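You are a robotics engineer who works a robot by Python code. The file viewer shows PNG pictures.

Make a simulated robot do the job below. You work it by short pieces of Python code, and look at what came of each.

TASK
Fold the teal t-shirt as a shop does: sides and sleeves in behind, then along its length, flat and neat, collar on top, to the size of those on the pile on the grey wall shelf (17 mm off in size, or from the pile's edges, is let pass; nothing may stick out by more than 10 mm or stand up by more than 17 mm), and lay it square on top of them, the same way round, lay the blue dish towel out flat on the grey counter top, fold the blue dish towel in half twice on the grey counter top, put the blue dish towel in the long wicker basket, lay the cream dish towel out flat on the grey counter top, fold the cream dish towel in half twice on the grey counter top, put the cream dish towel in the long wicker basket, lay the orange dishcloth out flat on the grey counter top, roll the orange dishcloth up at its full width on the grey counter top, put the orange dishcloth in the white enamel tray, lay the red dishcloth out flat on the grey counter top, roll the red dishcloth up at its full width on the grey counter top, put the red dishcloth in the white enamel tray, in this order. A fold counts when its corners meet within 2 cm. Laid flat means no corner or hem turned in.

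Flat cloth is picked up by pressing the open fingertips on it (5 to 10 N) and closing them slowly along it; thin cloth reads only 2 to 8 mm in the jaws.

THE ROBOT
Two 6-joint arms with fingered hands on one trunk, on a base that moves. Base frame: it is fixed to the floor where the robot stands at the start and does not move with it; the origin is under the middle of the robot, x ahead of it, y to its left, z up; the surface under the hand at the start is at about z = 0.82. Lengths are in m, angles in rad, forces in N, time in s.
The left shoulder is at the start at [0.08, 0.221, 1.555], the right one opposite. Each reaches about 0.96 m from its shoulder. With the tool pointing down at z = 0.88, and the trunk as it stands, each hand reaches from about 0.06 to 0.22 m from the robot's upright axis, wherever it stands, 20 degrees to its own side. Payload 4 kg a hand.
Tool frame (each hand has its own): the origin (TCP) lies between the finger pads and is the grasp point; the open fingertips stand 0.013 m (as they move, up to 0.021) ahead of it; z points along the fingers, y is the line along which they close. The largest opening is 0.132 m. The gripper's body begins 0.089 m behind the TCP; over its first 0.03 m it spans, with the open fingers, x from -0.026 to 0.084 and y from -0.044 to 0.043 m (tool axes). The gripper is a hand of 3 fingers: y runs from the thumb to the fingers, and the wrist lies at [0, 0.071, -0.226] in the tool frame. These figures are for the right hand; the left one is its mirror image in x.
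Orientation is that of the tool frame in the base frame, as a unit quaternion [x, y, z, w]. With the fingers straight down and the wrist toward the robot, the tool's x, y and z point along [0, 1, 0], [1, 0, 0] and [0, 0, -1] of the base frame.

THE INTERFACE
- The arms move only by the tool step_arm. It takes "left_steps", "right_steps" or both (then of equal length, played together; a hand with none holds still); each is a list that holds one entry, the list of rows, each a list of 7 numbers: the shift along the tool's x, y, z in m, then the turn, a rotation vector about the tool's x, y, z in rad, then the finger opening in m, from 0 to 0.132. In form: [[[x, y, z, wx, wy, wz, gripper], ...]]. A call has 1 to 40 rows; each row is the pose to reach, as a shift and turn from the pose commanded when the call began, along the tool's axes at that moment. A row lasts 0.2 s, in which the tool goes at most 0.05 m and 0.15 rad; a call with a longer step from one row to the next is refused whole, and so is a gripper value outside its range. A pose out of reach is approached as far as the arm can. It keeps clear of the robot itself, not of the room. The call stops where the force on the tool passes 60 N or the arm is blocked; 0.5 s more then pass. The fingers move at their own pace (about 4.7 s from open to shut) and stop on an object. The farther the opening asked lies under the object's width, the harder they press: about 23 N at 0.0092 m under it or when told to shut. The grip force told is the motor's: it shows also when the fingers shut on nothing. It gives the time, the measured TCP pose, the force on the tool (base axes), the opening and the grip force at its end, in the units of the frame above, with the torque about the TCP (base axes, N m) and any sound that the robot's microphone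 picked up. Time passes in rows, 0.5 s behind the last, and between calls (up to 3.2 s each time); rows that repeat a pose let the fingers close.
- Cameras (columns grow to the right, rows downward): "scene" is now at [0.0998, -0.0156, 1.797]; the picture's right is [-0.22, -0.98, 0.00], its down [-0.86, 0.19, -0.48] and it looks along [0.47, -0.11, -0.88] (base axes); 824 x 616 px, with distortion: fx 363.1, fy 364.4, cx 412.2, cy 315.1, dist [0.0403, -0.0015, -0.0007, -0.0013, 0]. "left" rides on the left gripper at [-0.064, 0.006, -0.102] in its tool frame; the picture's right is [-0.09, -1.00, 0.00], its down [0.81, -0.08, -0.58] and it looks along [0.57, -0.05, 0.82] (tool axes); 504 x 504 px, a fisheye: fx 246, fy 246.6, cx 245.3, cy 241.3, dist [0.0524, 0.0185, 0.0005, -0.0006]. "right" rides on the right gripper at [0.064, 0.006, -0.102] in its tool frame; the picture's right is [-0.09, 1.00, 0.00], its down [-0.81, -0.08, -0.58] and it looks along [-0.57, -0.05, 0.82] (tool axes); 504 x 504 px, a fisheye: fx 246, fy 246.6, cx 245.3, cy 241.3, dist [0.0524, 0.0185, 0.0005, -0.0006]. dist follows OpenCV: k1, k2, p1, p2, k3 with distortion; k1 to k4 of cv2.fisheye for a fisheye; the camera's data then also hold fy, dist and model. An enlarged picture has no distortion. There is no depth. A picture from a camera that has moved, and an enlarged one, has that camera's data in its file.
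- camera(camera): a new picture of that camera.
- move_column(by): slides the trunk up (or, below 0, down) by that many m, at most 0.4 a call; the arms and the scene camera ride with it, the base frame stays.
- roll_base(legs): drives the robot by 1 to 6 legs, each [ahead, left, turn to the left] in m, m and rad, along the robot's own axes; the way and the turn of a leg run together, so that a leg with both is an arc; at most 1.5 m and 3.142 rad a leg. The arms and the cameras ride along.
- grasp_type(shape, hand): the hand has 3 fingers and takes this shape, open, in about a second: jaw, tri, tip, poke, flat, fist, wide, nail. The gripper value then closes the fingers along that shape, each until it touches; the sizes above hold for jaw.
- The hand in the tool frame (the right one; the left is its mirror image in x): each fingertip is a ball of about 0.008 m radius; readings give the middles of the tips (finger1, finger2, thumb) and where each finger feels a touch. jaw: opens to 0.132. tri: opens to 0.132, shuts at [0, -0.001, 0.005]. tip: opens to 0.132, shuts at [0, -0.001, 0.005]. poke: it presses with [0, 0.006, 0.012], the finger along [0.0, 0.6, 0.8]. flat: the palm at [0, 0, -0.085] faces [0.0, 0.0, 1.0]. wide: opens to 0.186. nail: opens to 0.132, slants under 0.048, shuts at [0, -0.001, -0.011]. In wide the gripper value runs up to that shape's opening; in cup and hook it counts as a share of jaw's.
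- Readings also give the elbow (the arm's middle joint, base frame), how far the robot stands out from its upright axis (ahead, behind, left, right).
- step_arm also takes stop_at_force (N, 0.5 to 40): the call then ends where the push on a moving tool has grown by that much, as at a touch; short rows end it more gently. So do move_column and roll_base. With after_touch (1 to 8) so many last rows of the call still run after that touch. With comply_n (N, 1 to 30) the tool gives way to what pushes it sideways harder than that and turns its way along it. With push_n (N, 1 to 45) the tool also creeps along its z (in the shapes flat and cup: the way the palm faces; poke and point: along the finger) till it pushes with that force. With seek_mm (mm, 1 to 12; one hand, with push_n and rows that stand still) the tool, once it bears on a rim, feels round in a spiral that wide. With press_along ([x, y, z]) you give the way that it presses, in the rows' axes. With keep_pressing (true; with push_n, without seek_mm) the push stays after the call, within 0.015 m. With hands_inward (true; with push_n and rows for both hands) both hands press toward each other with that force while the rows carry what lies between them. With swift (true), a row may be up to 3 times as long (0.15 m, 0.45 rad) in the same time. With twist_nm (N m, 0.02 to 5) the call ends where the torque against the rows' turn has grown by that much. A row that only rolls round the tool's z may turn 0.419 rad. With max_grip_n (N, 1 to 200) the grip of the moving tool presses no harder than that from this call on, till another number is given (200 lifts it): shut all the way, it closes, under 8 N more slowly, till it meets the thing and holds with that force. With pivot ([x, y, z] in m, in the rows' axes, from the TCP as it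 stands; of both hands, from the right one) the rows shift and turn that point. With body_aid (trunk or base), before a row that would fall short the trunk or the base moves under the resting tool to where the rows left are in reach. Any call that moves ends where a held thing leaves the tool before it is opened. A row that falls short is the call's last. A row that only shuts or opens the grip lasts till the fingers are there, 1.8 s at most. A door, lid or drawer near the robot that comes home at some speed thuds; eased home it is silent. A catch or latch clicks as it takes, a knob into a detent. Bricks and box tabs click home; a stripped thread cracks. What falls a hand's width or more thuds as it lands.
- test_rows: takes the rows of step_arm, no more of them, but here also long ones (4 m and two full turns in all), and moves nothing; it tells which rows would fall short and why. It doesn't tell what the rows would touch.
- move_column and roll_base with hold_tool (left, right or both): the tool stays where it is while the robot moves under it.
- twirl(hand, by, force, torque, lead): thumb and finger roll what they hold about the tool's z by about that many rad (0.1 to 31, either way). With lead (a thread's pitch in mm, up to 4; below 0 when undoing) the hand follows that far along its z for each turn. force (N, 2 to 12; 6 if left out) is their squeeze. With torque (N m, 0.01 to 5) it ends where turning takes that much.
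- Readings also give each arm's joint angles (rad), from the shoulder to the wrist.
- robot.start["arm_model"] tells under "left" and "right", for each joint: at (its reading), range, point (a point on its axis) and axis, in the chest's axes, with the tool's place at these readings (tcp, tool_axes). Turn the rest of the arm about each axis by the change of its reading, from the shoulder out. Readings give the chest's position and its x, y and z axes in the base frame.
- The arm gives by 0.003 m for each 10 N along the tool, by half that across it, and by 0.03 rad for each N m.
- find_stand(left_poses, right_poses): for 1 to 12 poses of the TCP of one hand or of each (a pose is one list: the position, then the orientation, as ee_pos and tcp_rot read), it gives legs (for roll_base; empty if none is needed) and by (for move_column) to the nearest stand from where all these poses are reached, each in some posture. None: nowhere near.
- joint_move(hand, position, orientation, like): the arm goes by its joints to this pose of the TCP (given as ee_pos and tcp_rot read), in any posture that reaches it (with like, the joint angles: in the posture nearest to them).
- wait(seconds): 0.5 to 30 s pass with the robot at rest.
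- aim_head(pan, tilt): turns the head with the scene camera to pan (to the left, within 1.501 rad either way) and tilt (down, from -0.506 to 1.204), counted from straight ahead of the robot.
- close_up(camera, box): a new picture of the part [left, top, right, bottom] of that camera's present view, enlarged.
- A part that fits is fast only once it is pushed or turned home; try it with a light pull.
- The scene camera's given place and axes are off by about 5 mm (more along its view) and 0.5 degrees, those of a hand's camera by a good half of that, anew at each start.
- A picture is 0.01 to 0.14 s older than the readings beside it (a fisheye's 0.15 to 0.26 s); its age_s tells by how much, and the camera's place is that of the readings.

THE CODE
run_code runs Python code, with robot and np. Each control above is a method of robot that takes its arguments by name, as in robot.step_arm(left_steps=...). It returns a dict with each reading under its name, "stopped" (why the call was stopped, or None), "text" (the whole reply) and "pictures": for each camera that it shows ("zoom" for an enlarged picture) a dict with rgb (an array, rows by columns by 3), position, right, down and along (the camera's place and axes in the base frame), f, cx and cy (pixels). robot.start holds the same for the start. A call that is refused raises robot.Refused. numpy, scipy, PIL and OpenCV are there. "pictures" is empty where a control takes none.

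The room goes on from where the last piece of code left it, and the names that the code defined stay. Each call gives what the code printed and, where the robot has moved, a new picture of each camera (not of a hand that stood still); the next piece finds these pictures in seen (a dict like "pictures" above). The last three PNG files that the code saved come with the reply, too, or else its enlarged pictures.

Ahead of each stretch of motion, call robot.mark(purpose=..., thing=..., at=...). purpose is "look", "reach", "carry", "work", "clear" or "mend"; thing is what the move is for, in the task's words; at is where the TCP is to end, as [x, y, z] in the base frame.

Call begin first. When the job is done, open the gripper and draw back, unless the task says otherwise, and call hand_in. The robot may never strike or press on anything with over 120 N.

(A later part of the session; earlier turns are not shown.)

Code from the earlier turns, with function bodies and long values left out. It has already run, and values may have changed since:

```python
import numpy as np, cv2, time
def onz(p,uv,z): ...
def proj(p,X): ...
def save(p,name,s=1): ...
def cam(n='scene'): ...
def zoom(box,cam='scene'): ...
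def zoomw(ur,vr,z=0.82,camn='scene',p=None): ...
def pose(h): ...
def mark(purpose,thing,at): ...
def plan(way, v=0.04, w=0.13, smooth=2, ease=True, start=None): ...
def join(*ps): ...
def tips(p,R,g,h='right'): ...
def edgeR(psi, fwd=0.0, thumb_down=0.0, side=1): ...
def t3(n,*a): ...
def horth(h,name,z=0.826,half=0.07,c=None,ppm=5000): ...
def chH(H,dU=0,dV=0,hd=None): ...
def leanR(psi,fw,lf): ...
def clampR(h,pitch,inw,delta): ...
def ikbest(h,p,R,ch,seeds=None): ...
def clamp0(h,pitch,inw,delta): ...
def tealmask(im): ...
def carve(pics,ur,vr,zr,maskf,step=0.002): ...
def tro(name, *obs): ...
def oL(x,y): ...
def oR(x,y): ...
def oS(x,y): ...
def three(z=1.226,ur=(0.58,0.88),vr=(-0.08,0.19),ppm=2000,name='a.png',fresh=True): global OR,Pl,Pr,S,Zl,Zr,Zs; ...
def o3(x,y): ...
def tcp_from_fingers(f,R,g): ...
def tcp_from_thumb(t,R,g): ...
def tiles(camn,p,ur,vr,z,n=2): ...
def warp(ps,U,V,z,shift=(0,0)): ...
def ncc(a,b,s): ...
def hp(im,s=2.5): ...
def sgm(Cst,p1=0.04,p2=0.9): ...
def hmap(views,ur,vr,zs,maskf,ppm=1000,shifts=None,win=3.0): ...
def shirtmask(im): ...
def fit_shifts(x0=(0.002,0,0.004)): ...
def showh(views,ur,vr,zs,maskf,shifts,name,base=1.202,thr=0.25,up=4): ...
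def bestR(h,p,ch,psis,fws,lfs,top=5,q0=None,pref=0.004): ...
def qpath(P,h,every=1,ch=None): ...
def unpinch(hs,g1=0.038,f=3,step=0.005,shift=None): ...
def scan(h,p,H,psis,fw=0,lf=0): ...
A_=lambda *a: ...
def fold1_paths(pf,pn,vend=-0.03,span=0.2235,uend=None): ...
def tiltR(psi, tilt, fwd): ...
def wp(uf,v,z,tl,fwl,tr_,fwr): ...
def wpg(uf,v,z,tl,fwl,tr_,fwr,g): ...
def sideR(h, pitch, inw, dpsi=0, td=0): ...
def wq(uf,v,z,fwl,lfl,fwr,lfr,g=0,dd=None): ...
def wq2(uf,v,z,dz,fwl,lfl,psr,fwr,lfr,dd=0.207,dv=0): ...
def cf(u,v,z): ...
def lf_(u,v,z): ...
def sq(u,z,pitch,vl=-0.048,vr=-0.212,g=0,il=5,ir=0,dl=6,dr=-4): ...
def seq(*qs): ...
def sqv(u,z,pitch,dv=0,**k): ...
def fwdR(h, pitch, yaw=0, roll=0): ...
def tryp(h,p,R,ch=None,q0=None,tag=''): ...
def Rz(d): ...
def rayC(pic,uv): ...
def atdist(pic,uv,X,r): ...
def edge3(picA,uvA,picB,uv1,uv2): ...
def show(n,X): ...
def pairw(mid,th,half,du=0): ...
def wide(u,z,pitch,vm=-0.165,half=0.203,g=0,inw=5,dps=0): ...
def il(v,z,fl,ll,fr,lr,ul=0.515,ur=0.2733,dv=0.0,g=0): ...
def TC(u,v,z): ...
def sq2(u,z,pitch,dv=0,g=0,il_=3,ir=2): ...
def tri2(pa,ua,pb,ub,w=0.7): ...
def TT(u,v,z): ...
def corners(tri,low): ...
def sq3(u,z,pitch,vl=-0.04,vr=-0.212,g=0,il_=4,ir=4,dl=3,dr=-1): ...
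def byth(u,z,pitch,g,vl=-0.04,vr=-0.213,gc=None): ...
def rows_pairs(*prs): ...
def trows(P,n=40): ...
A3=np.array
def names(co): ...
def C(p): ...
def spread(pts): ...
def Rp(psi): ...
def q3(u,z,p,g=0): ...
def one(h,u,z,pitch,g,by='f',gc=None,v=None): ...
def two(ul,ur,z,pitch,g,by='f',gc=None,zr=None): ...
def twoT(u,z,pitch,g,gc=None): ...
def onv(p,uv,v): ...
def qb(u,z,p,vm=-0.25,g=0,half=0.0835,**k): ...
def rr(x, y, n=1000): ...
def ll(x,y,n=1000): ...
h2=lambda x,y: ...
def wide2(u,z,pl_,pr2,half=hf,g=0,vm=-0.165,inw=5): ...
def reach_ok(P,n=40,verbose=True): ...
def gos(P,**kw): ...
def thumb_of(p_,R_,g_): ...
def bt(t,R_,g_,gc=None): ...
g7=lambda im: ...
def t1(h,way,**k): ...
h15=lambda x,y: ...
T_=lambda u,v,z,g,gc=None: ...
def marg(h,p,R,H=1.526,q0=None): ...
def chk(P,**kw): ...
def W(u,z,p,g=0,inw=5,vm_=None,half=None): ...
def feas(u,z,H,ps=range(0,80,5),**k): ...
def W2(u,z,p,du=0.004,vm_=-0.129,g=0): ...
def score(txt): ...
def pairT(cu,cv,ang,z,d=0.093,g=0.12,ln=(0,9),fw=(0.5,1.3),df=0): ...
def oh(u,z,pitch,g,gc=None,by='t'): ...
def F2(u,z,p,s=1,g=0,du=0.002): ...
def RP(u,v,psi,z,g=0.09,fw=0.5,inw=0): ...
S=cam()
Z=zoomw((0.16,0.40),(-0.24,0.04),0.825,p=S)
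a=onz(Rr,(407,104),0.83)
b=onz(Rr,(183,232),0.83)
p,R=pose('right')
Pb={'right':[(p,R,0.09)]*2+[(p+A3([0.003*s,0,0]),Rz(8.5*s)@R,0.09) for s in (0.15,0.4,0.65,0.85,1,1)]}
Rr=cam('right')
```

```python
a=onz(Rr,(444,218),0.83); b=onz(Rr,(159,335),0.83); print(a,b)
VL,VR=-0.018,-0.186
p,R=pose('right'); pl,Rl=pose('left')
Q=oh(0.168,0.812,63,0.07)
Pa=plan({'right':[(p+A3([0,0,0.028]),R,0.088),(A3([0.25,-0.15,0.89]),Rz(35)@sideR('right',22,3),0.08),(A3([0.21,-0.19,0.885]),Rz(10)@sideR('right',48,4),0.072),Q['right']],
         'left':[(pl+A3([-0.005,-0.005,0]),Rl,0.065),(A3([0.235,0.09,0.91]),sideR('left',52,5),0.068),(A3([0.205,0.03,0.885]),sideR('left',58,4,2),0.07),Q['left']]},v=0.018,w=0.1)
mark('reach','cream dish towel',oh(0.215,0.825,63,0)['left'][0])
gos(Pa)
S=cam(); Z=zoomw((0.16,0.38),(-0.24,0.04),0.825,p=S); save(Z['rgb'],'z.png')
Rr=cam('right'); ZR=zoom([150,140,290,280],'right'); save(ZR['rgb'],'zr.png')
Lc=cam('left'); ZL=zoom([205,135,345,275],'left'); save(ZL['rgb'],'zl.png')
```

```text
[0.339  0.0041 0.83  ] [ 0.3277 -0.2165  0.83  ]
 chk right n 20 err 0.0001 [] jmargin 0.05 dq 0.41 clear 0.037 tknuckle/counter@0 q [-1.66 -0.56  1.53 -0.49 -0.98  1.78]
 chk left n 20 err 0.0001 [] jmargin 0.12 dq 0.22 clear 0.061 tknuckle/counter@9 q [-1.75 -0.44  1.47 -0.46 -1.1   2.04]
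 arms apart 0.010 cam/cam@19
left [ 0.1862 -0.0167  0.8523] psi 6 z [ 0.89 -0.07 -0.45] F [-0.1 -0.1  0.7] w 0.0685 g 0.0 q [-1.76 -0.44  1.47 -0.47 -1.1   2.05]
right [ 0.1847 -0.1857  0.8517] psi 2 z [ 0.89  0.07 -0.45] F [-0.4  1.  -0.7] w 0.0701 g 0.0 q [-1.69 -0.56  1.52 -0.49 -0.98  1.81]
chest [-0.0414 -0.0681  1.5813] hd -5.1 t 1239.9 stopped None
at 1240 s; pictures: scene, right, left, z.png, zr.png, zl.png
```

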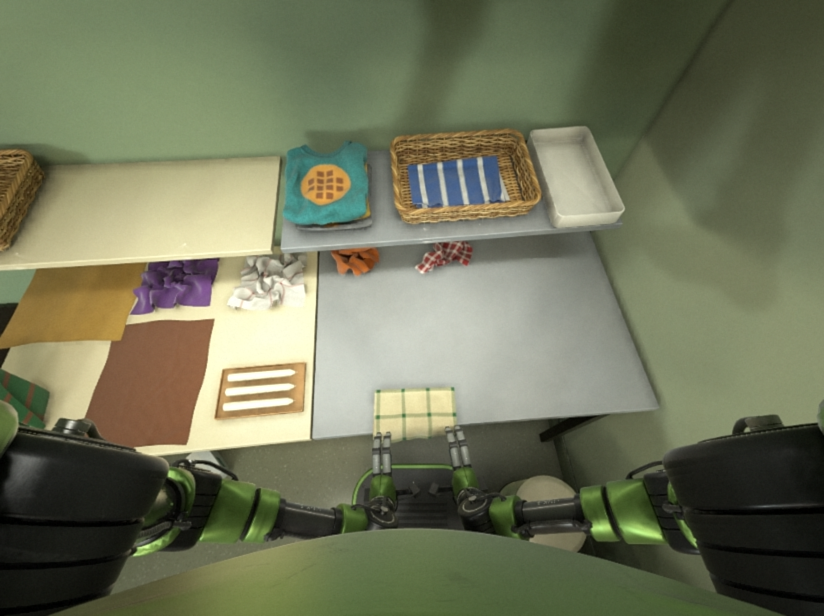

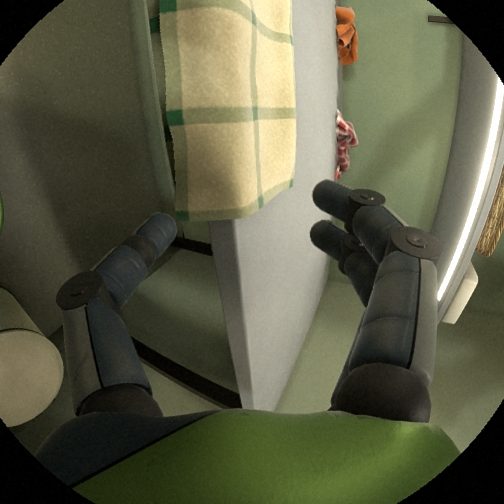

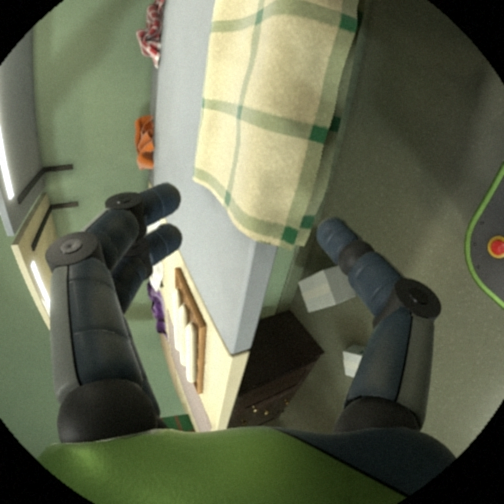

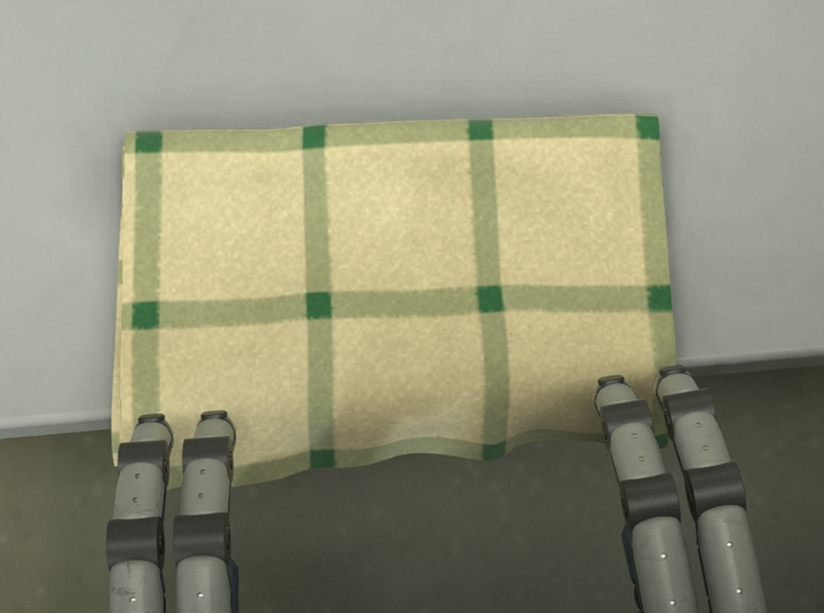

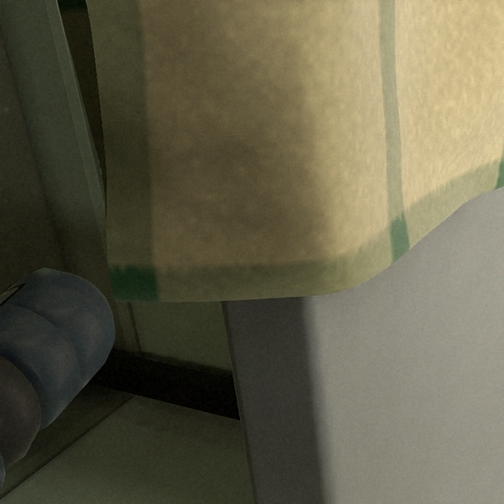

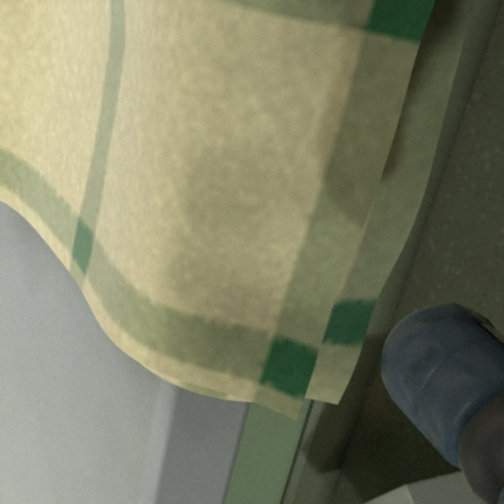

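```python
print('R corner',tri2(ZR,(134,283),Z,(660,440)))
print('R mid',tri2(Rr,(176,117),Z,(494,451)))
print('L mid',tri2(Lc,(319,134),Z,(322,458)))
print('L corner top',onv(ZL,(290,366),-0.002),'2nd',onv(ZL,(349,322),-0.008),onv(ZL,(338,404),0.008),onv(ZL,(300,418),0.012))
for uv in [(123,133),(659,117),(115,420),(675,355)]: print(np.round(onz(Z,uv,0.83),4))
ZR2=zoom([130,0,230,130],'right'); save(ZR2['rgb'],'zr.png')
ZL2=zoom([280,0,380,160],'left'); save(ZL2['rgb'],'zl.png')
```

```text
R corner (array([ 0.2102, -0.2017,  0.7845]), np.float64(0.0038134324387589374))
R mid (array([ 0.2086, -0.1327,  0.7966]), np.float64(0.004105486550579509))
L mid (array([ 0.2124, -0.0651,  0.7947]), np.float64(0.002002299439018612))
L corner top [ 0.1978 -0.002   0.8117] 2nd [ 0.2015 -0.008   0.7959] [0.1963 0.008  0.7975] [0.1989 0.012  0.8041]
[0.3424 0.0048 0.83  ]
[ 0.3294 -0.2162  0.83  ]
[0.2284 0.0126 0.83  ]
[ 0.2336 -0.2089  0.83  ]
at 1240 s; pictures: zr.png, zl.png
```

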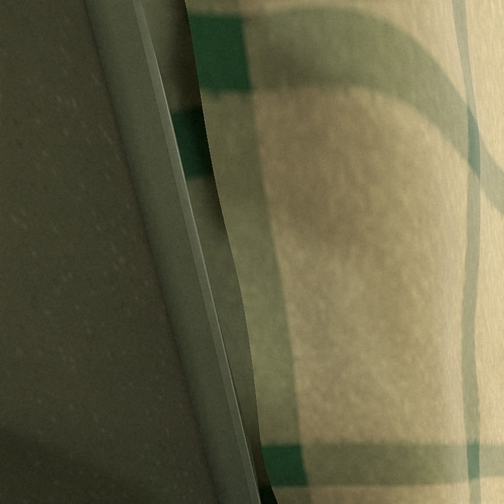

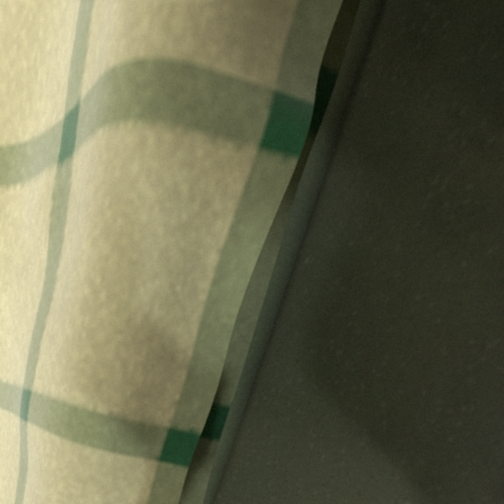

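```python
VL,VR=-0.016,-0.184
def oh2(l,r,pitch,g): return {'left':one('left',l[0],l[1],pitch,g,by='t',v=VL),'right':one('right',r[0],r[1],pitch,g,by='t',v=VR)}
Pa=plan(seq(oh2((0.178,0.785),(0.178,0.773),63,0.076),oh2((0.205,0.777),(0.205,0.764),63,0.078),oh2((0.2205,0.777),(0.227,0.766),63,0.078)),v=0.011,w=0.1,smooth=1)
pts=[((0.2205,0.778),(0.227,0.768),0.078),((0.2205,0.779),(0.227,0.773),0.076),((0.220,0.781),(0.226,0.778),0.073),((0.219,0.784),(0.2215,0.781),0.07),((0.218,0.788),(0.2175,0.785),0.066),((0.217,0.792),(0.214,0.79),0.062),((0.215,0.797),(0.21,0.795),0.058),((0.213,0.802),(0.206,0.80),0.054),((0.211,0.807),(0.2025,0.805),0.05),((0.210,0.811),(0.20,0.81),0.046),((0.210,0.815),(0.199,0.815),0.042)]
Pb=seq(*[oh2(l,r,63,g) for l,r,g in pts])
gos(join(Pa,Pb),stop_at_force=12)
Rr=cam('right'); ZR=zoom([130,130,310,310],'right'); save(ZR['rgb'],'zr.png')
Lc=cam('left'); ZL=zoom([190,130,370,310],'left'); save(ZL['rgb'],'zl.png')
```

```text
chk left n 20 err 0.0001 [] jmargin 0.14 dq 0.07 clear 0.030 tknuckle/counter@9 q [-1.5  -0.44  1.44 -0.49 -0.97  1.85]
 chk right n 20 err 0.0001 [] jmargin 0.22 dq 0.10 clear 0.025 tknuckle/counter@11 q [-1.41 -0.53  1.48 -0.5  -0.86  1.57]
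 arms apart 0.010 cam/cam@0
left [ 0.22   -0.0134  0.8428] psi 7 z [ 0.89 -0.06 -0.46] F [ 0.1 -0.2  0. ] w 0.0416 g 0.1 q [-1.52 -0.44  1.44 -0.48 -0.98  1.86]
right [ 0.2091 -0.184   0.8428] psi 3 z [ 0.89  0.07 -0.45] F [-0.4  1.4 -1.3] w 0.0419 g 0.1 q [-1.43 -0.53  1.48 -0.5  -0.88  1.58]
chest [-0.0416 -0.068   1.5813] hd -5.1 t 1246.3 stopped None
at 1247 s; pictures: scene, right, left, zr.png, zl.png
```

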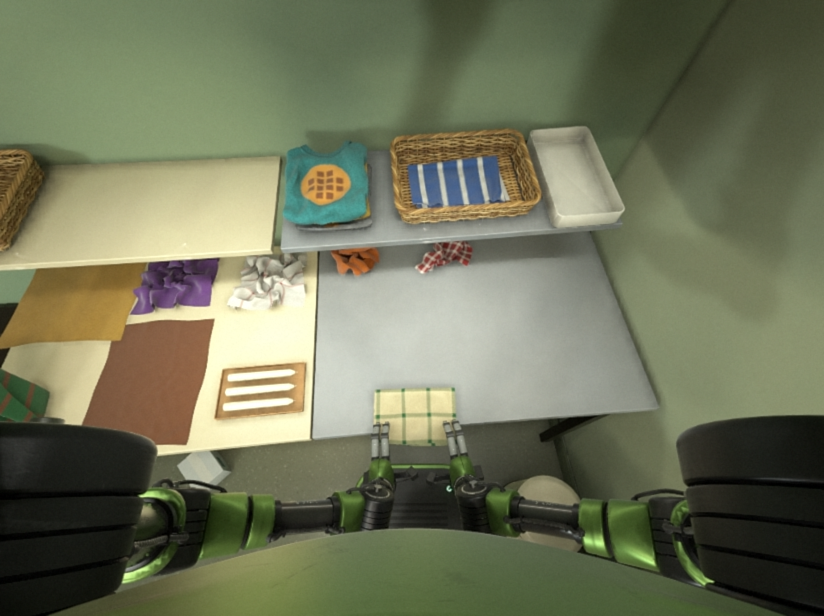

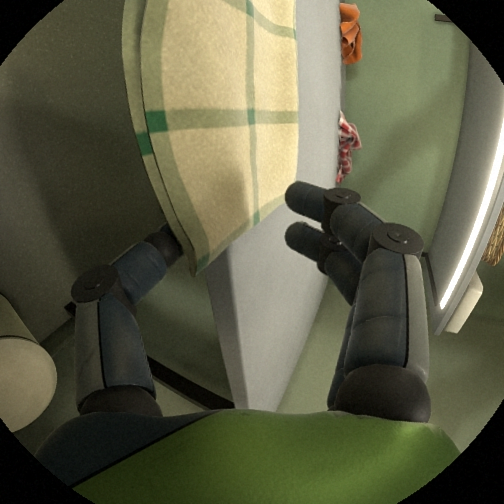

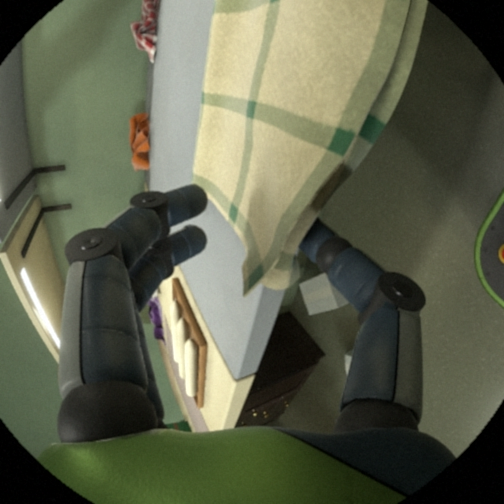

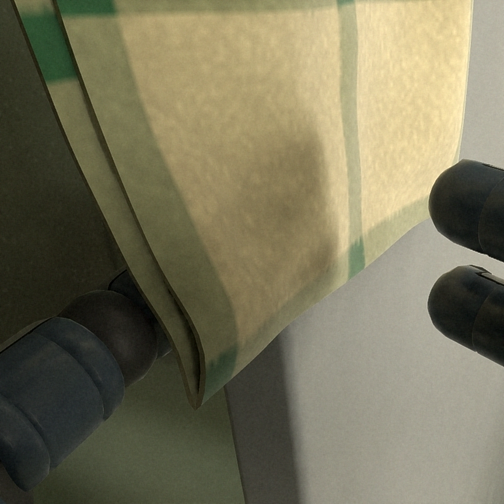

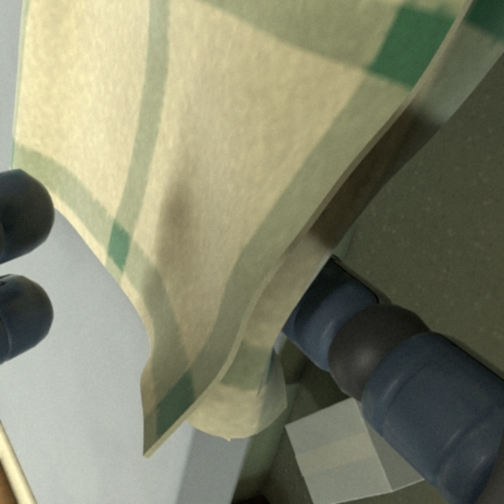

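```python
for X in [(0.222,-0.207,0.785),(0.222,-0.17,0.785),(0.222,-0.13,0.785),(0.222,-0.207,0.80)]: print('R',X,np.round(proj(ZR,X)),np.round(proj(Rr,X)))
for X in [(0.213,0.012,0.797),(0.213,-0.02,0.797),(0.213,-0.06,0.797),(0.2,0.012,0.82)]: print('L',X,np.round(proj(ZL,X)))
ZL2=zoom([240,200,340,300],'left'); save(np.clip(ZL2['rgb']*1.3,0,255).astype('uint8'),'zl.png')
ZR2=zoom([140,190,240,290],'right'); save(np.clip(ZR2['rgb']*2.0,0,255).astype('uint8'),'zr.png')
S=cam(); Z=zoomw((0.16,0.30),(-0.23,0.03),0.825,p=S); save(Z['rgb'],'z.png')
```

```text
R (0.222, -0.207, 0.785) [168. 301.] [183. 236.]
R (0.222, -0.17, 0.785) [137. 167.] [172. 184.]
R (0.222, -0.13, 0.785) [ 92. -23.] [161. 119.]
R (0.222, -0.207, 0.8) [213. 311.] [200. 240.]
L (0.213, 0.012, 0.797) [312. 372.]
L (0.213, -0.02, 0.797) [354. 254.]
L (0.213, -0.06, 0.797) [423.  59.]
L (0.2, 0.012, 0.82) [270. 427.]
at 1247 s; pictures: zl.png, zr.png, z.png
```

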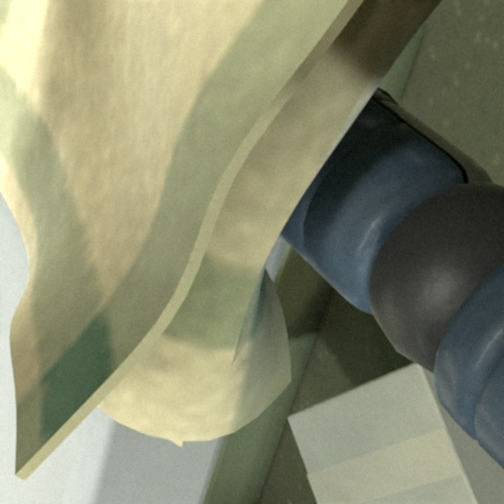

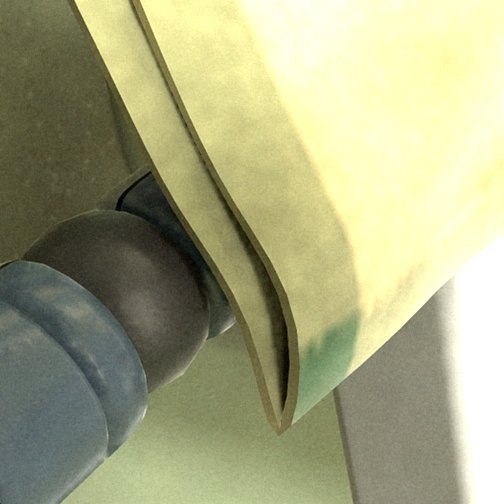

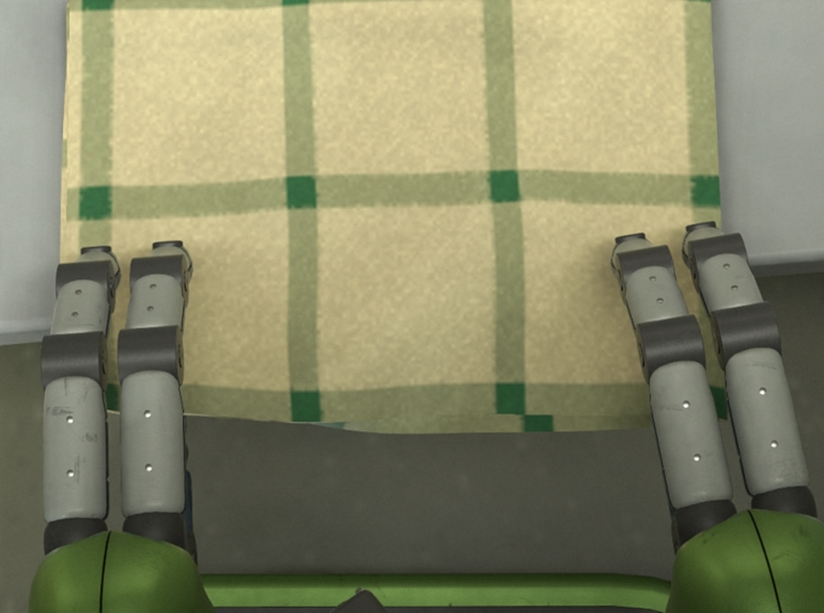

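```python
pts=[((0.211,0.813),(0.201,0.814),0.042),((0.2145,0.812),(0.205,0.813),0.042),((0.218,0.813),(0.209,0.814),0.042),((0.2185,0.817),(0.211,0.817),0.04),((0.2195,0.821),(0.2115,0.821),0.037),((0.2205,0.826),(0.212,0.826),0.034),((0.2215,0.831),(0.2125,0.831),0.031),((0.2225,0.836),(0.213,0.836),0.028)]
Pb=seq(*[oh2(l,r,63+min(i,4),g) for i,(l,r,g) in enumerate(pts)])
gos(Pb)
Rr=cam('right'); ZR=zoom([130,130,310,310],'right'); save(np.clip(ZR['rgb']*1.5,0,255).astype('uint8'),'zr.png')
Lc=cam('left'); ZL=zoom([190,130,370,310],'left'); save(ZL['rgb'],'zl.png')
```

```text
chk left n 8 err 0.0001 [] jmargin 0.33 dq 0.03 clear 0.031 tknuckle/counter@7 q [-1.53 -0.45  1.45 -0.56 -1.01  1.9 ]
 chk right n 8 err 0.0001 [] jmargin 0.44 dq 0.04 clear 0.040 tknuckle/counter@7 q [-1.43 -0.54  1.49 -0.59 -0.88  1.63]
 arms apart 0.010 cam/cam@3
left [ 0.2283 -0.0143  0.8592] psi 8 z [ 0.92 -0.07 -0.39] F [ 0.2 -0.5  0.3] w 0.0278 g 0.2 q [-1.54 -0.45  1.46 -0.57 -1.01  1.92]
right [ 0.2182 -0.1837  0.859 ] psi 3 z [ 0.92  0.06 -0.39] F [-0.9  0.7 -1.1] w 0.0288 g 0.1 q [-1.45 -0.54  1.5  -0.58 -0.91  1.66]
chest [-0.0415 -0.0679  1.5813] hd -5.1 t 1248.7 stopped None
at 1249 s; pictures: scene, right, left, zr.png, zl.png
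```

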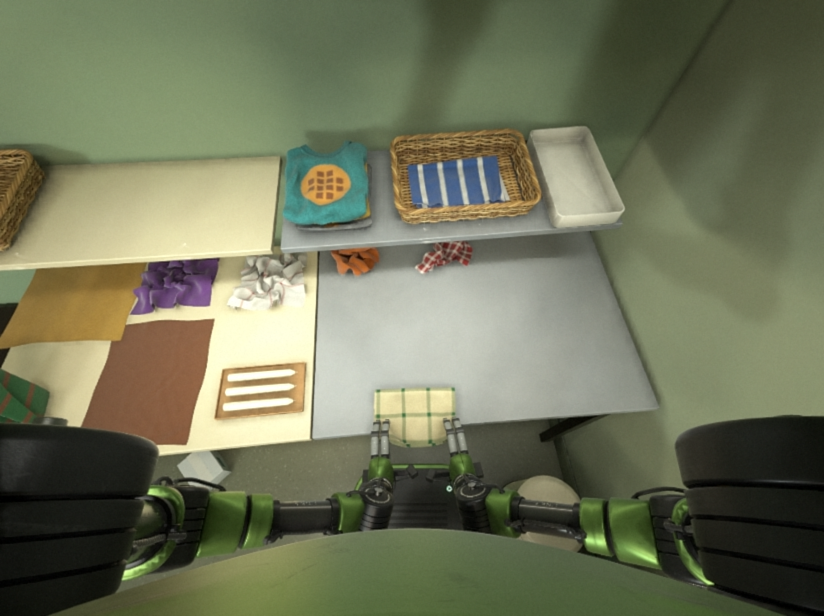

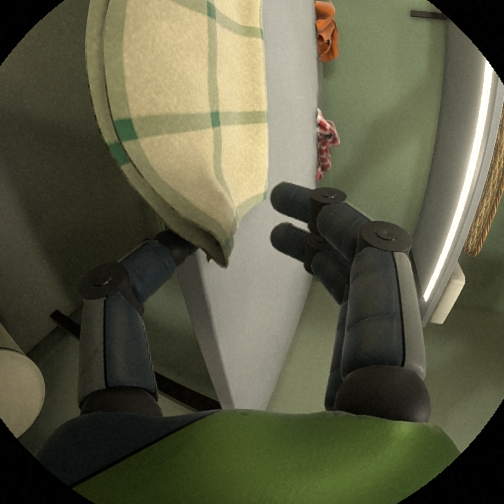

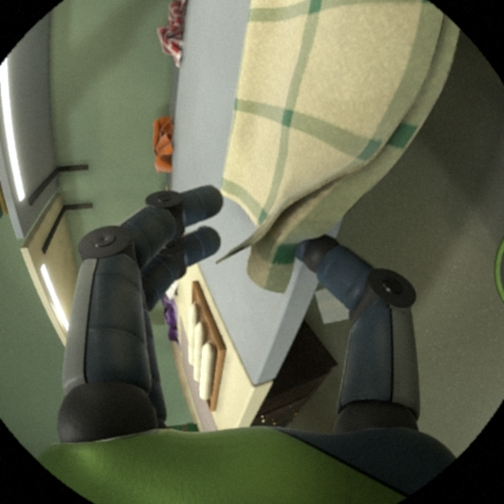

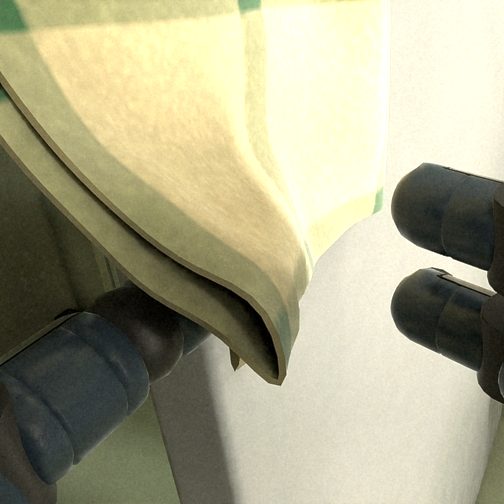

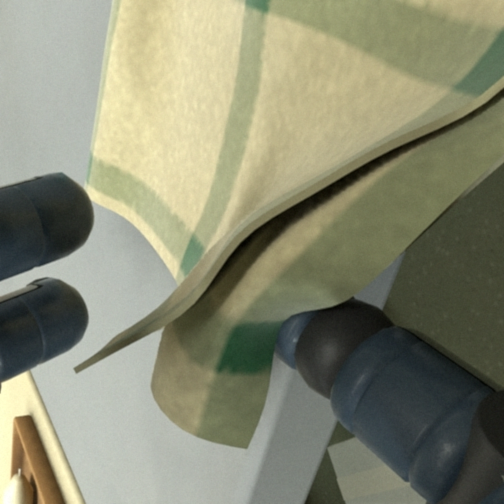

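```python
Pb=seq(*[oh2((0.2235,0.836-0.002*i/5),(0.214,0.836-0.002*i/5),67,g) for i,g in enumerate((0.024,0.019,0.014,0.009,0.004,0.0))])
Pb={h:Pb[h]+[Pb[h][-1]]*4 for h in Pb}
gos(Pb)
Rr=cam('right'); ZR=zoom([150,130,330,310],'right'); save(np.clip(ZR['rgb']*1.5,0,255).astype('uint8'),'zr.png')
Lc=cam('left'); ZL=zoom([170,130,350,310],'left'); save(ZL['rgb'],'zl.png')
S=cam(); Zb=zoomw((0.58,0.87),(-0.42,-0.08),1.19,p=S); save(Zb['rgb'],'zb.png')
```

```text
chk left n 10 err 0.0000 [] jmargin 0.31 dq 0.02 clear 0.030 tknuckle/counter@0 q [-1.56 -0.42  1.38 -0.57 -0.99  1.95]
 chk right n 10 err 0.0000 [] jmargin 0.40 dq 0.03 clear 0.040 tknuckle/counter@0 q [-1.47 -0.51  1.42 -0.61 -0.87  1.7 ]
 arms apart 0.010 cam/cam@5
left [ 0.2234 -0.0151  0.8435] psi 7 z [ 0.92 -0.07 -0.39] F [-0.1 -0.2  1.1] w 0.0 g 8.9 q [-1.58 -0.42  1.38 -0.58 -1.    1.97]
right [ 0.2137 -0.1847  0.8437] psi 3 z [ 0.92  0.07 -0.39] F [-0.7  1.8 -1.1] w 0.0 g 8.9 q [-1.49 -0.51  1.43 -0.6  -0.88  1.71]
chest [-0.0415 -0.0679  1.5813] hd -5.1 t 1251.6 stopped None
at 1252 s; pictures: scene, right, left, zr.png, zl.png, zb.png
```

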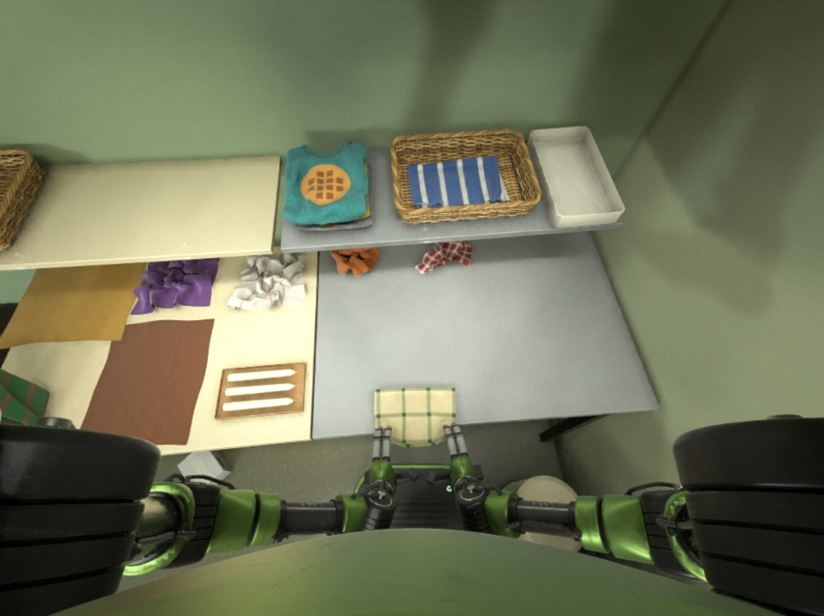

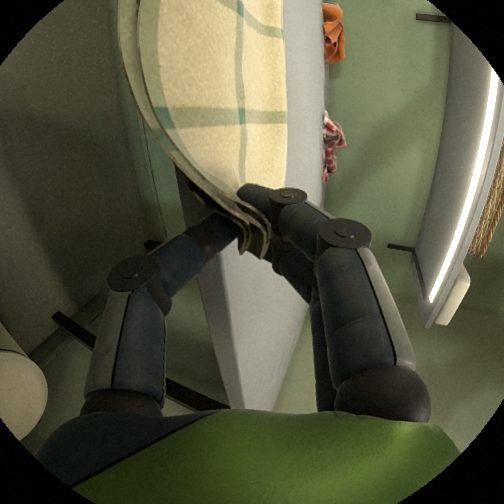

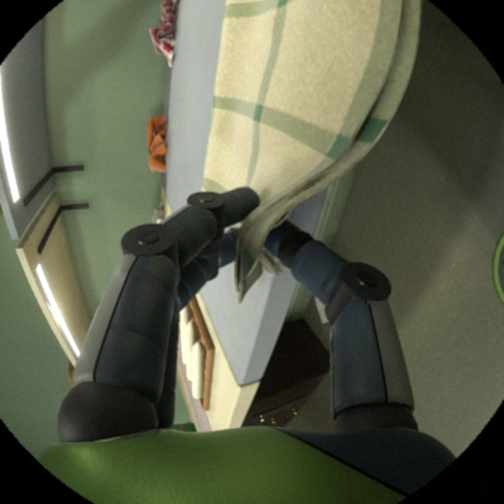

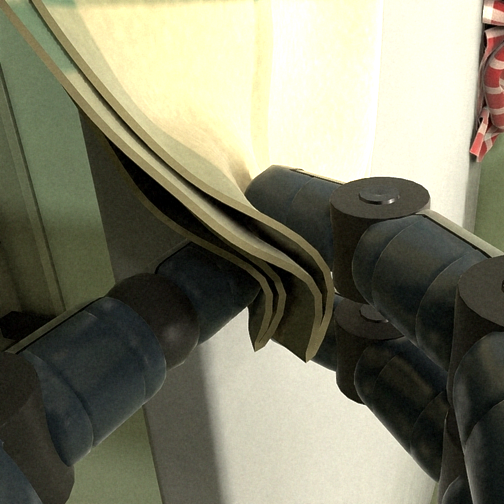

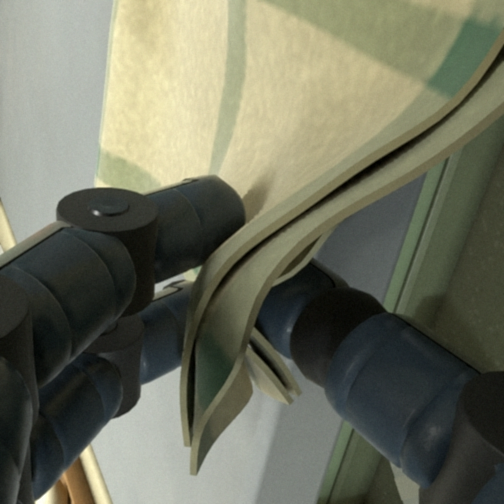

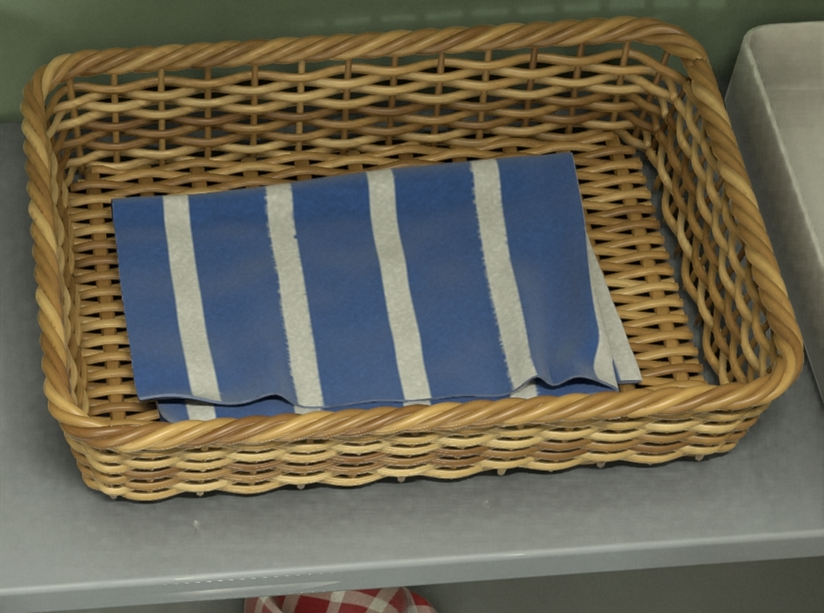

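```python
Z=zoomw((0.16,0.36),(-0.23,0.03),0.825,p=S); save(Z['rgb'],'z.png')
print(onz(Lc,(258,112),0.832),onz(Rr,(242,116),0.832))
print(tips(*pose('left'),0),tips(*pose('right'),0))
```

```text
[ 0.2528 -0.0693  0.832 ] [ 0.244 -0.134  0.832]
[array([ 0.2316, -0.0031,  0.8481]), array([ 0.2305, -0.027 ,  0.8498]), array([ 0.2235, -0.0158,  0.8337])] [array([ 0.2206, -0.1722,  0.8492]), array([ 0.2224, -0.1961,  0.849 ]), array([ 0.2139, -0.1846,  0.8339])]
at 1252 s; pictures: z.png
```

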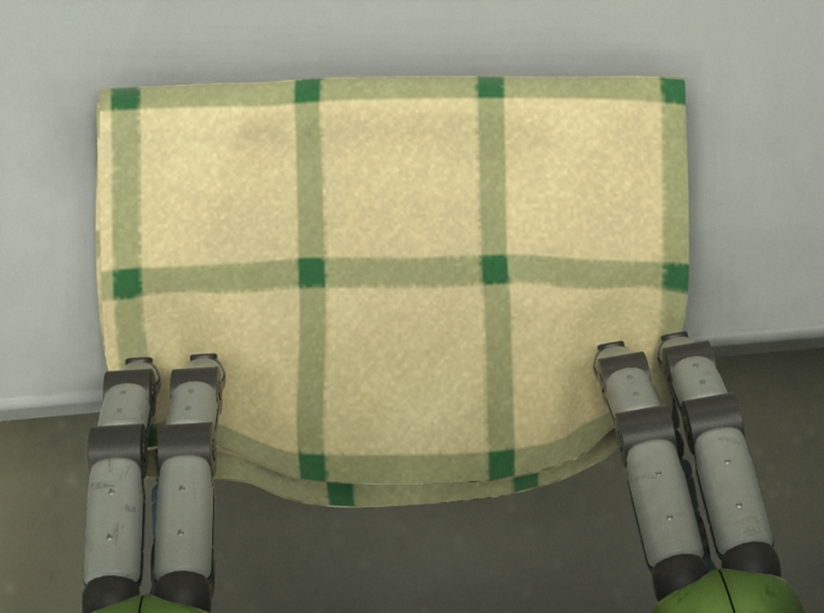

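```python
for uv in [(126,283),(311,272),(495,268),(676,277),(125,98),(307,90),(490,87),(674,90)]: print(np.round(onz(Z,uv,0.833),4))
print(tri2(Lc,(258,112),Z,(311,272)),tri2(Rr,(242,116),Z,(495,268)))
print('hem',tri2(Lc,(338,146),Z,(312,466)),tri2(Rr,(166,116),Z,(501,463)))
print('hem2',tri2(Lc,(373,128),Z,(341,494)),tri2(Rr,(150,135),Z,(526,482)))
```

```text
[ 0.2696 -0.0022  0.833 ]
[ 0.2675 -0.0702  0.833 ]
[ 0.263  -0.1378  0.833 ]
[ 0.2538 -0.2037  0.833 ]
[ 0.3387 -0.005   0.833 ]
[ 0.3357 -0.074   0.833 ]
[ 0.3307 -0.1433  0.833 ]
[ 0.3233 -0.2128  0.833 ]
(array([ 0.2695, -0.0693,  0.8237]), np.float64(0.0011674125739311394)) (array([ 0.2652, -0.136 ,  0.8225]), np.float64(0.003520843282665758))
hem (array([ 0.2011, -0.0639,  0.8215]), np.float64(0.0017595554867043894)) (array([ 0.1961, -0.1302,  0.8212]), np.float64(0.004089306763546811))
hem2 (array([ 0.1916, -0.074 ,  0.8155]), np.float64(0.0011456536727417598)) (array([ 0.1896, -0.1371,  0.8171]), np.float64(0.006389351270401575))
at 1252 s; pictures: none, as the robot has not moved
```

```python
mark('mend','cream dish towel',oh2((0.2125,0.827),(0.203,0.827),67,0)['left'][0])
rows=[oh2((0.2235,0.834),(0.214,0.834),67,g) for g in (0.012,0.012,0.016,0.021,0.026,0.028)]
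rows+=[oh2((0.2235-0.011*s,0.834-0.008*s),(0.214-0.011*s,0.834-0.008*s),67,0.028) for s in (0.15,0.35,0.55,0.75,0.9,1)]
gos(seq(*rows))
Rr=cam('right'); ZR=zoom([130,130,310,310],'right'); save(np.clip(ZR['rgb']*1.5,0,255).astype('uint8'),'zr.png')
Lc=cam('left'); ZL=zoom([190,130,370,310],'left'); save(ZL['rgb'],'zl.png')
S=cam(); Z=zoomw((0.16,0.36),(-0.23,0.03),0.825,p=S); save(Z['rgb'],'z.png')
```

```text
chk left n 12 err 0.0000 [] jmargin 0.27 dq 0.04 clear 0.030 tknuckle/counter@5 q [-1.6  -0.43  1.4  -0.57 -1.02  1.98]
 chk right n 12 err 0.0001 [] jmargin 0.34 dq 0.05 clear 0.039 tknuckle/counter@5 q [-1.53 -0.52  1.45 -0.6  -0.91  1.74]
 arms apart 0.010 cam/cam@0
left [ 0.2177 -0.0147  0.8491] psi 8 z [ 0.92 -0.07 -0.39] F [ 0.2 -0.3  0.4] w 0.0267 g 0.1 q [-1.62 -0.43  1.4  -0.57 -1.02  2.  ]
right [ 0.2088 -0.1837  0.8488] psi 3 z [ 0.92  0.07 -0.38] F [-1.3  0.7 -0.5] w 0.0283 g 0.1 q [-1.56 -0.52  1.44 -0.6  -0.92  1.77]
chest [-0.0414 -0.068   1.5813] hd -5.1 t 1254.7 stopped None
at 1255 s; pictures: scene, right, left, zr.png, zl.png, z.png
```

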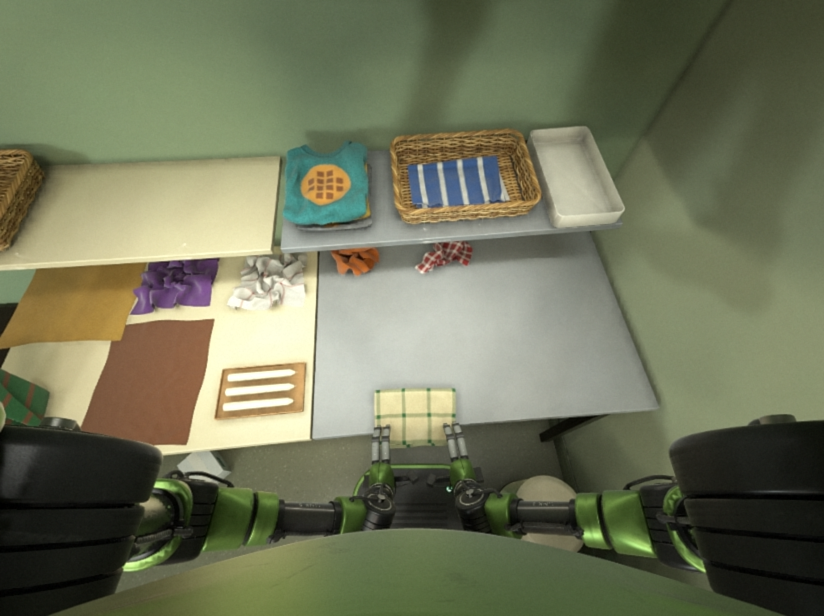

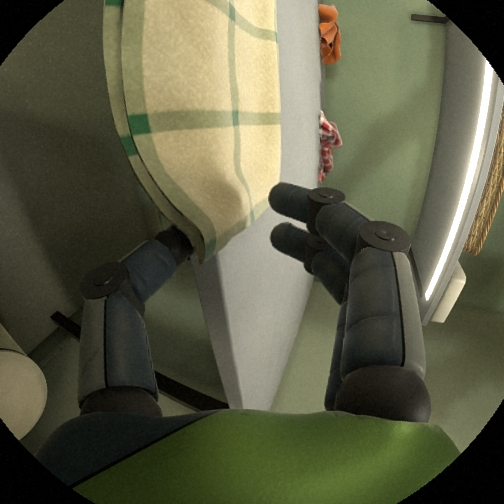

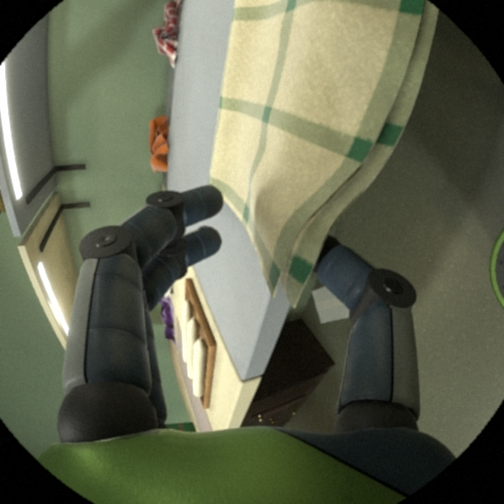

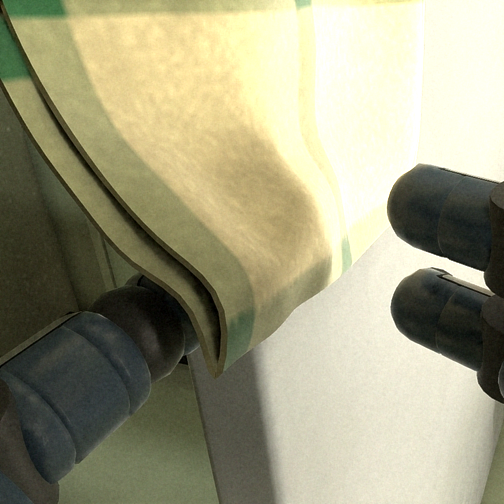

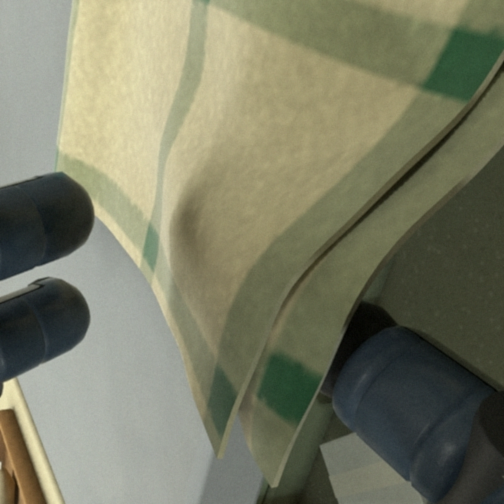

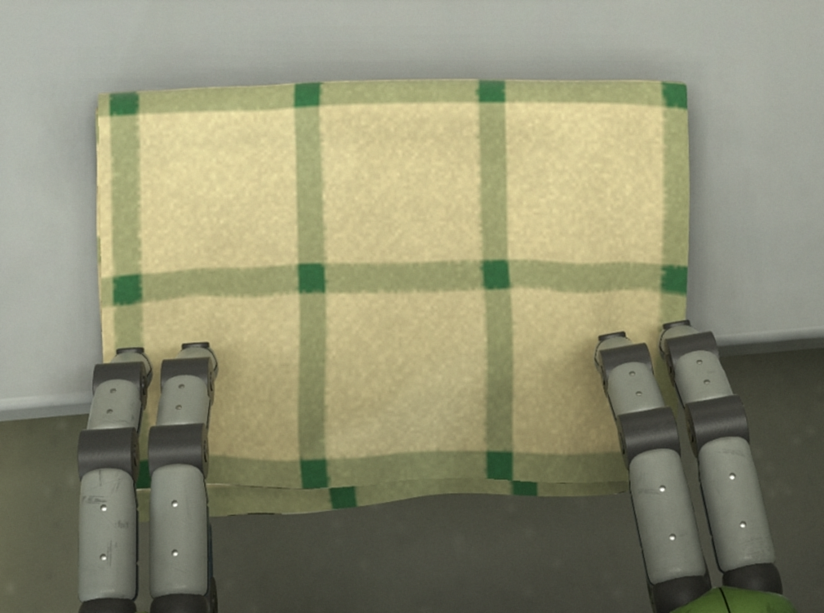

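```python
Pb=seq(*[oh2((0.2125,0.826),(0.203,0.826),67,g) for i,g in enumerate((0.024,0.019,0.014,0.009,0.004,0.0))])
Pb={h:Pb[h]+[Pb[h][-1]]*4 for h in Pb}
gos(Pb)
Rr=cam('right'); ZR=zoom([170,160,300,290],'right'); save(np.clip(ZR['rgb']*1.5,0,255).astype('uint8'),'zr.png')
Lc=cam('left'); ZL=zoom([195,175,335,315],'left'); save(ZL['rgb'],'zl.png')
S=cam(); Z=zoomw((0.16,0.36),(-0.23,0.03),0.825,p=S); save(Z['rgb'],'z.png')
```

```text
chk left n 10 err 0.0000 [] jmargin 0.23 dq 0.02 clear 0.041 tknuckle/counter@0 q [-1.64 -0.4   1.34 -0.57 -1.    2.03]
 chk right n 10 err 0.0000 [] jmargin 0.28 dq 0.02 clear 0.051 tknuckle/counter@0 q [-1.58 -0.5   1.39 -0.61 -0.9   1.81]
 arms apart 0.010 cam/cam@5
left [ 0.2125 -0.0155  0.8359] psi 8 z [ 0.92 -0.07 -0.39] F [-0.5 -0.5  0.6] w 0.0 g 9.2 q [-1.66 -0.4   1.34 -0.58 -1.01  2.05]
right [ 0.2023 -0.1841  0.8358] psi 1 z [ 0.92  0.07 -0.39] F [-0.4  1.6 -0.7] w 0.0 g 8.8 q [-1.61 -0.5   1.39 -0.6  -0.91  1.84]
chest [-0.0415 -0.0679  1.5813] hd -5.1 t 1257.2 stopped None
at 1258 s; pictures: scene, right, left, zr.png, zl.png, z.png
```

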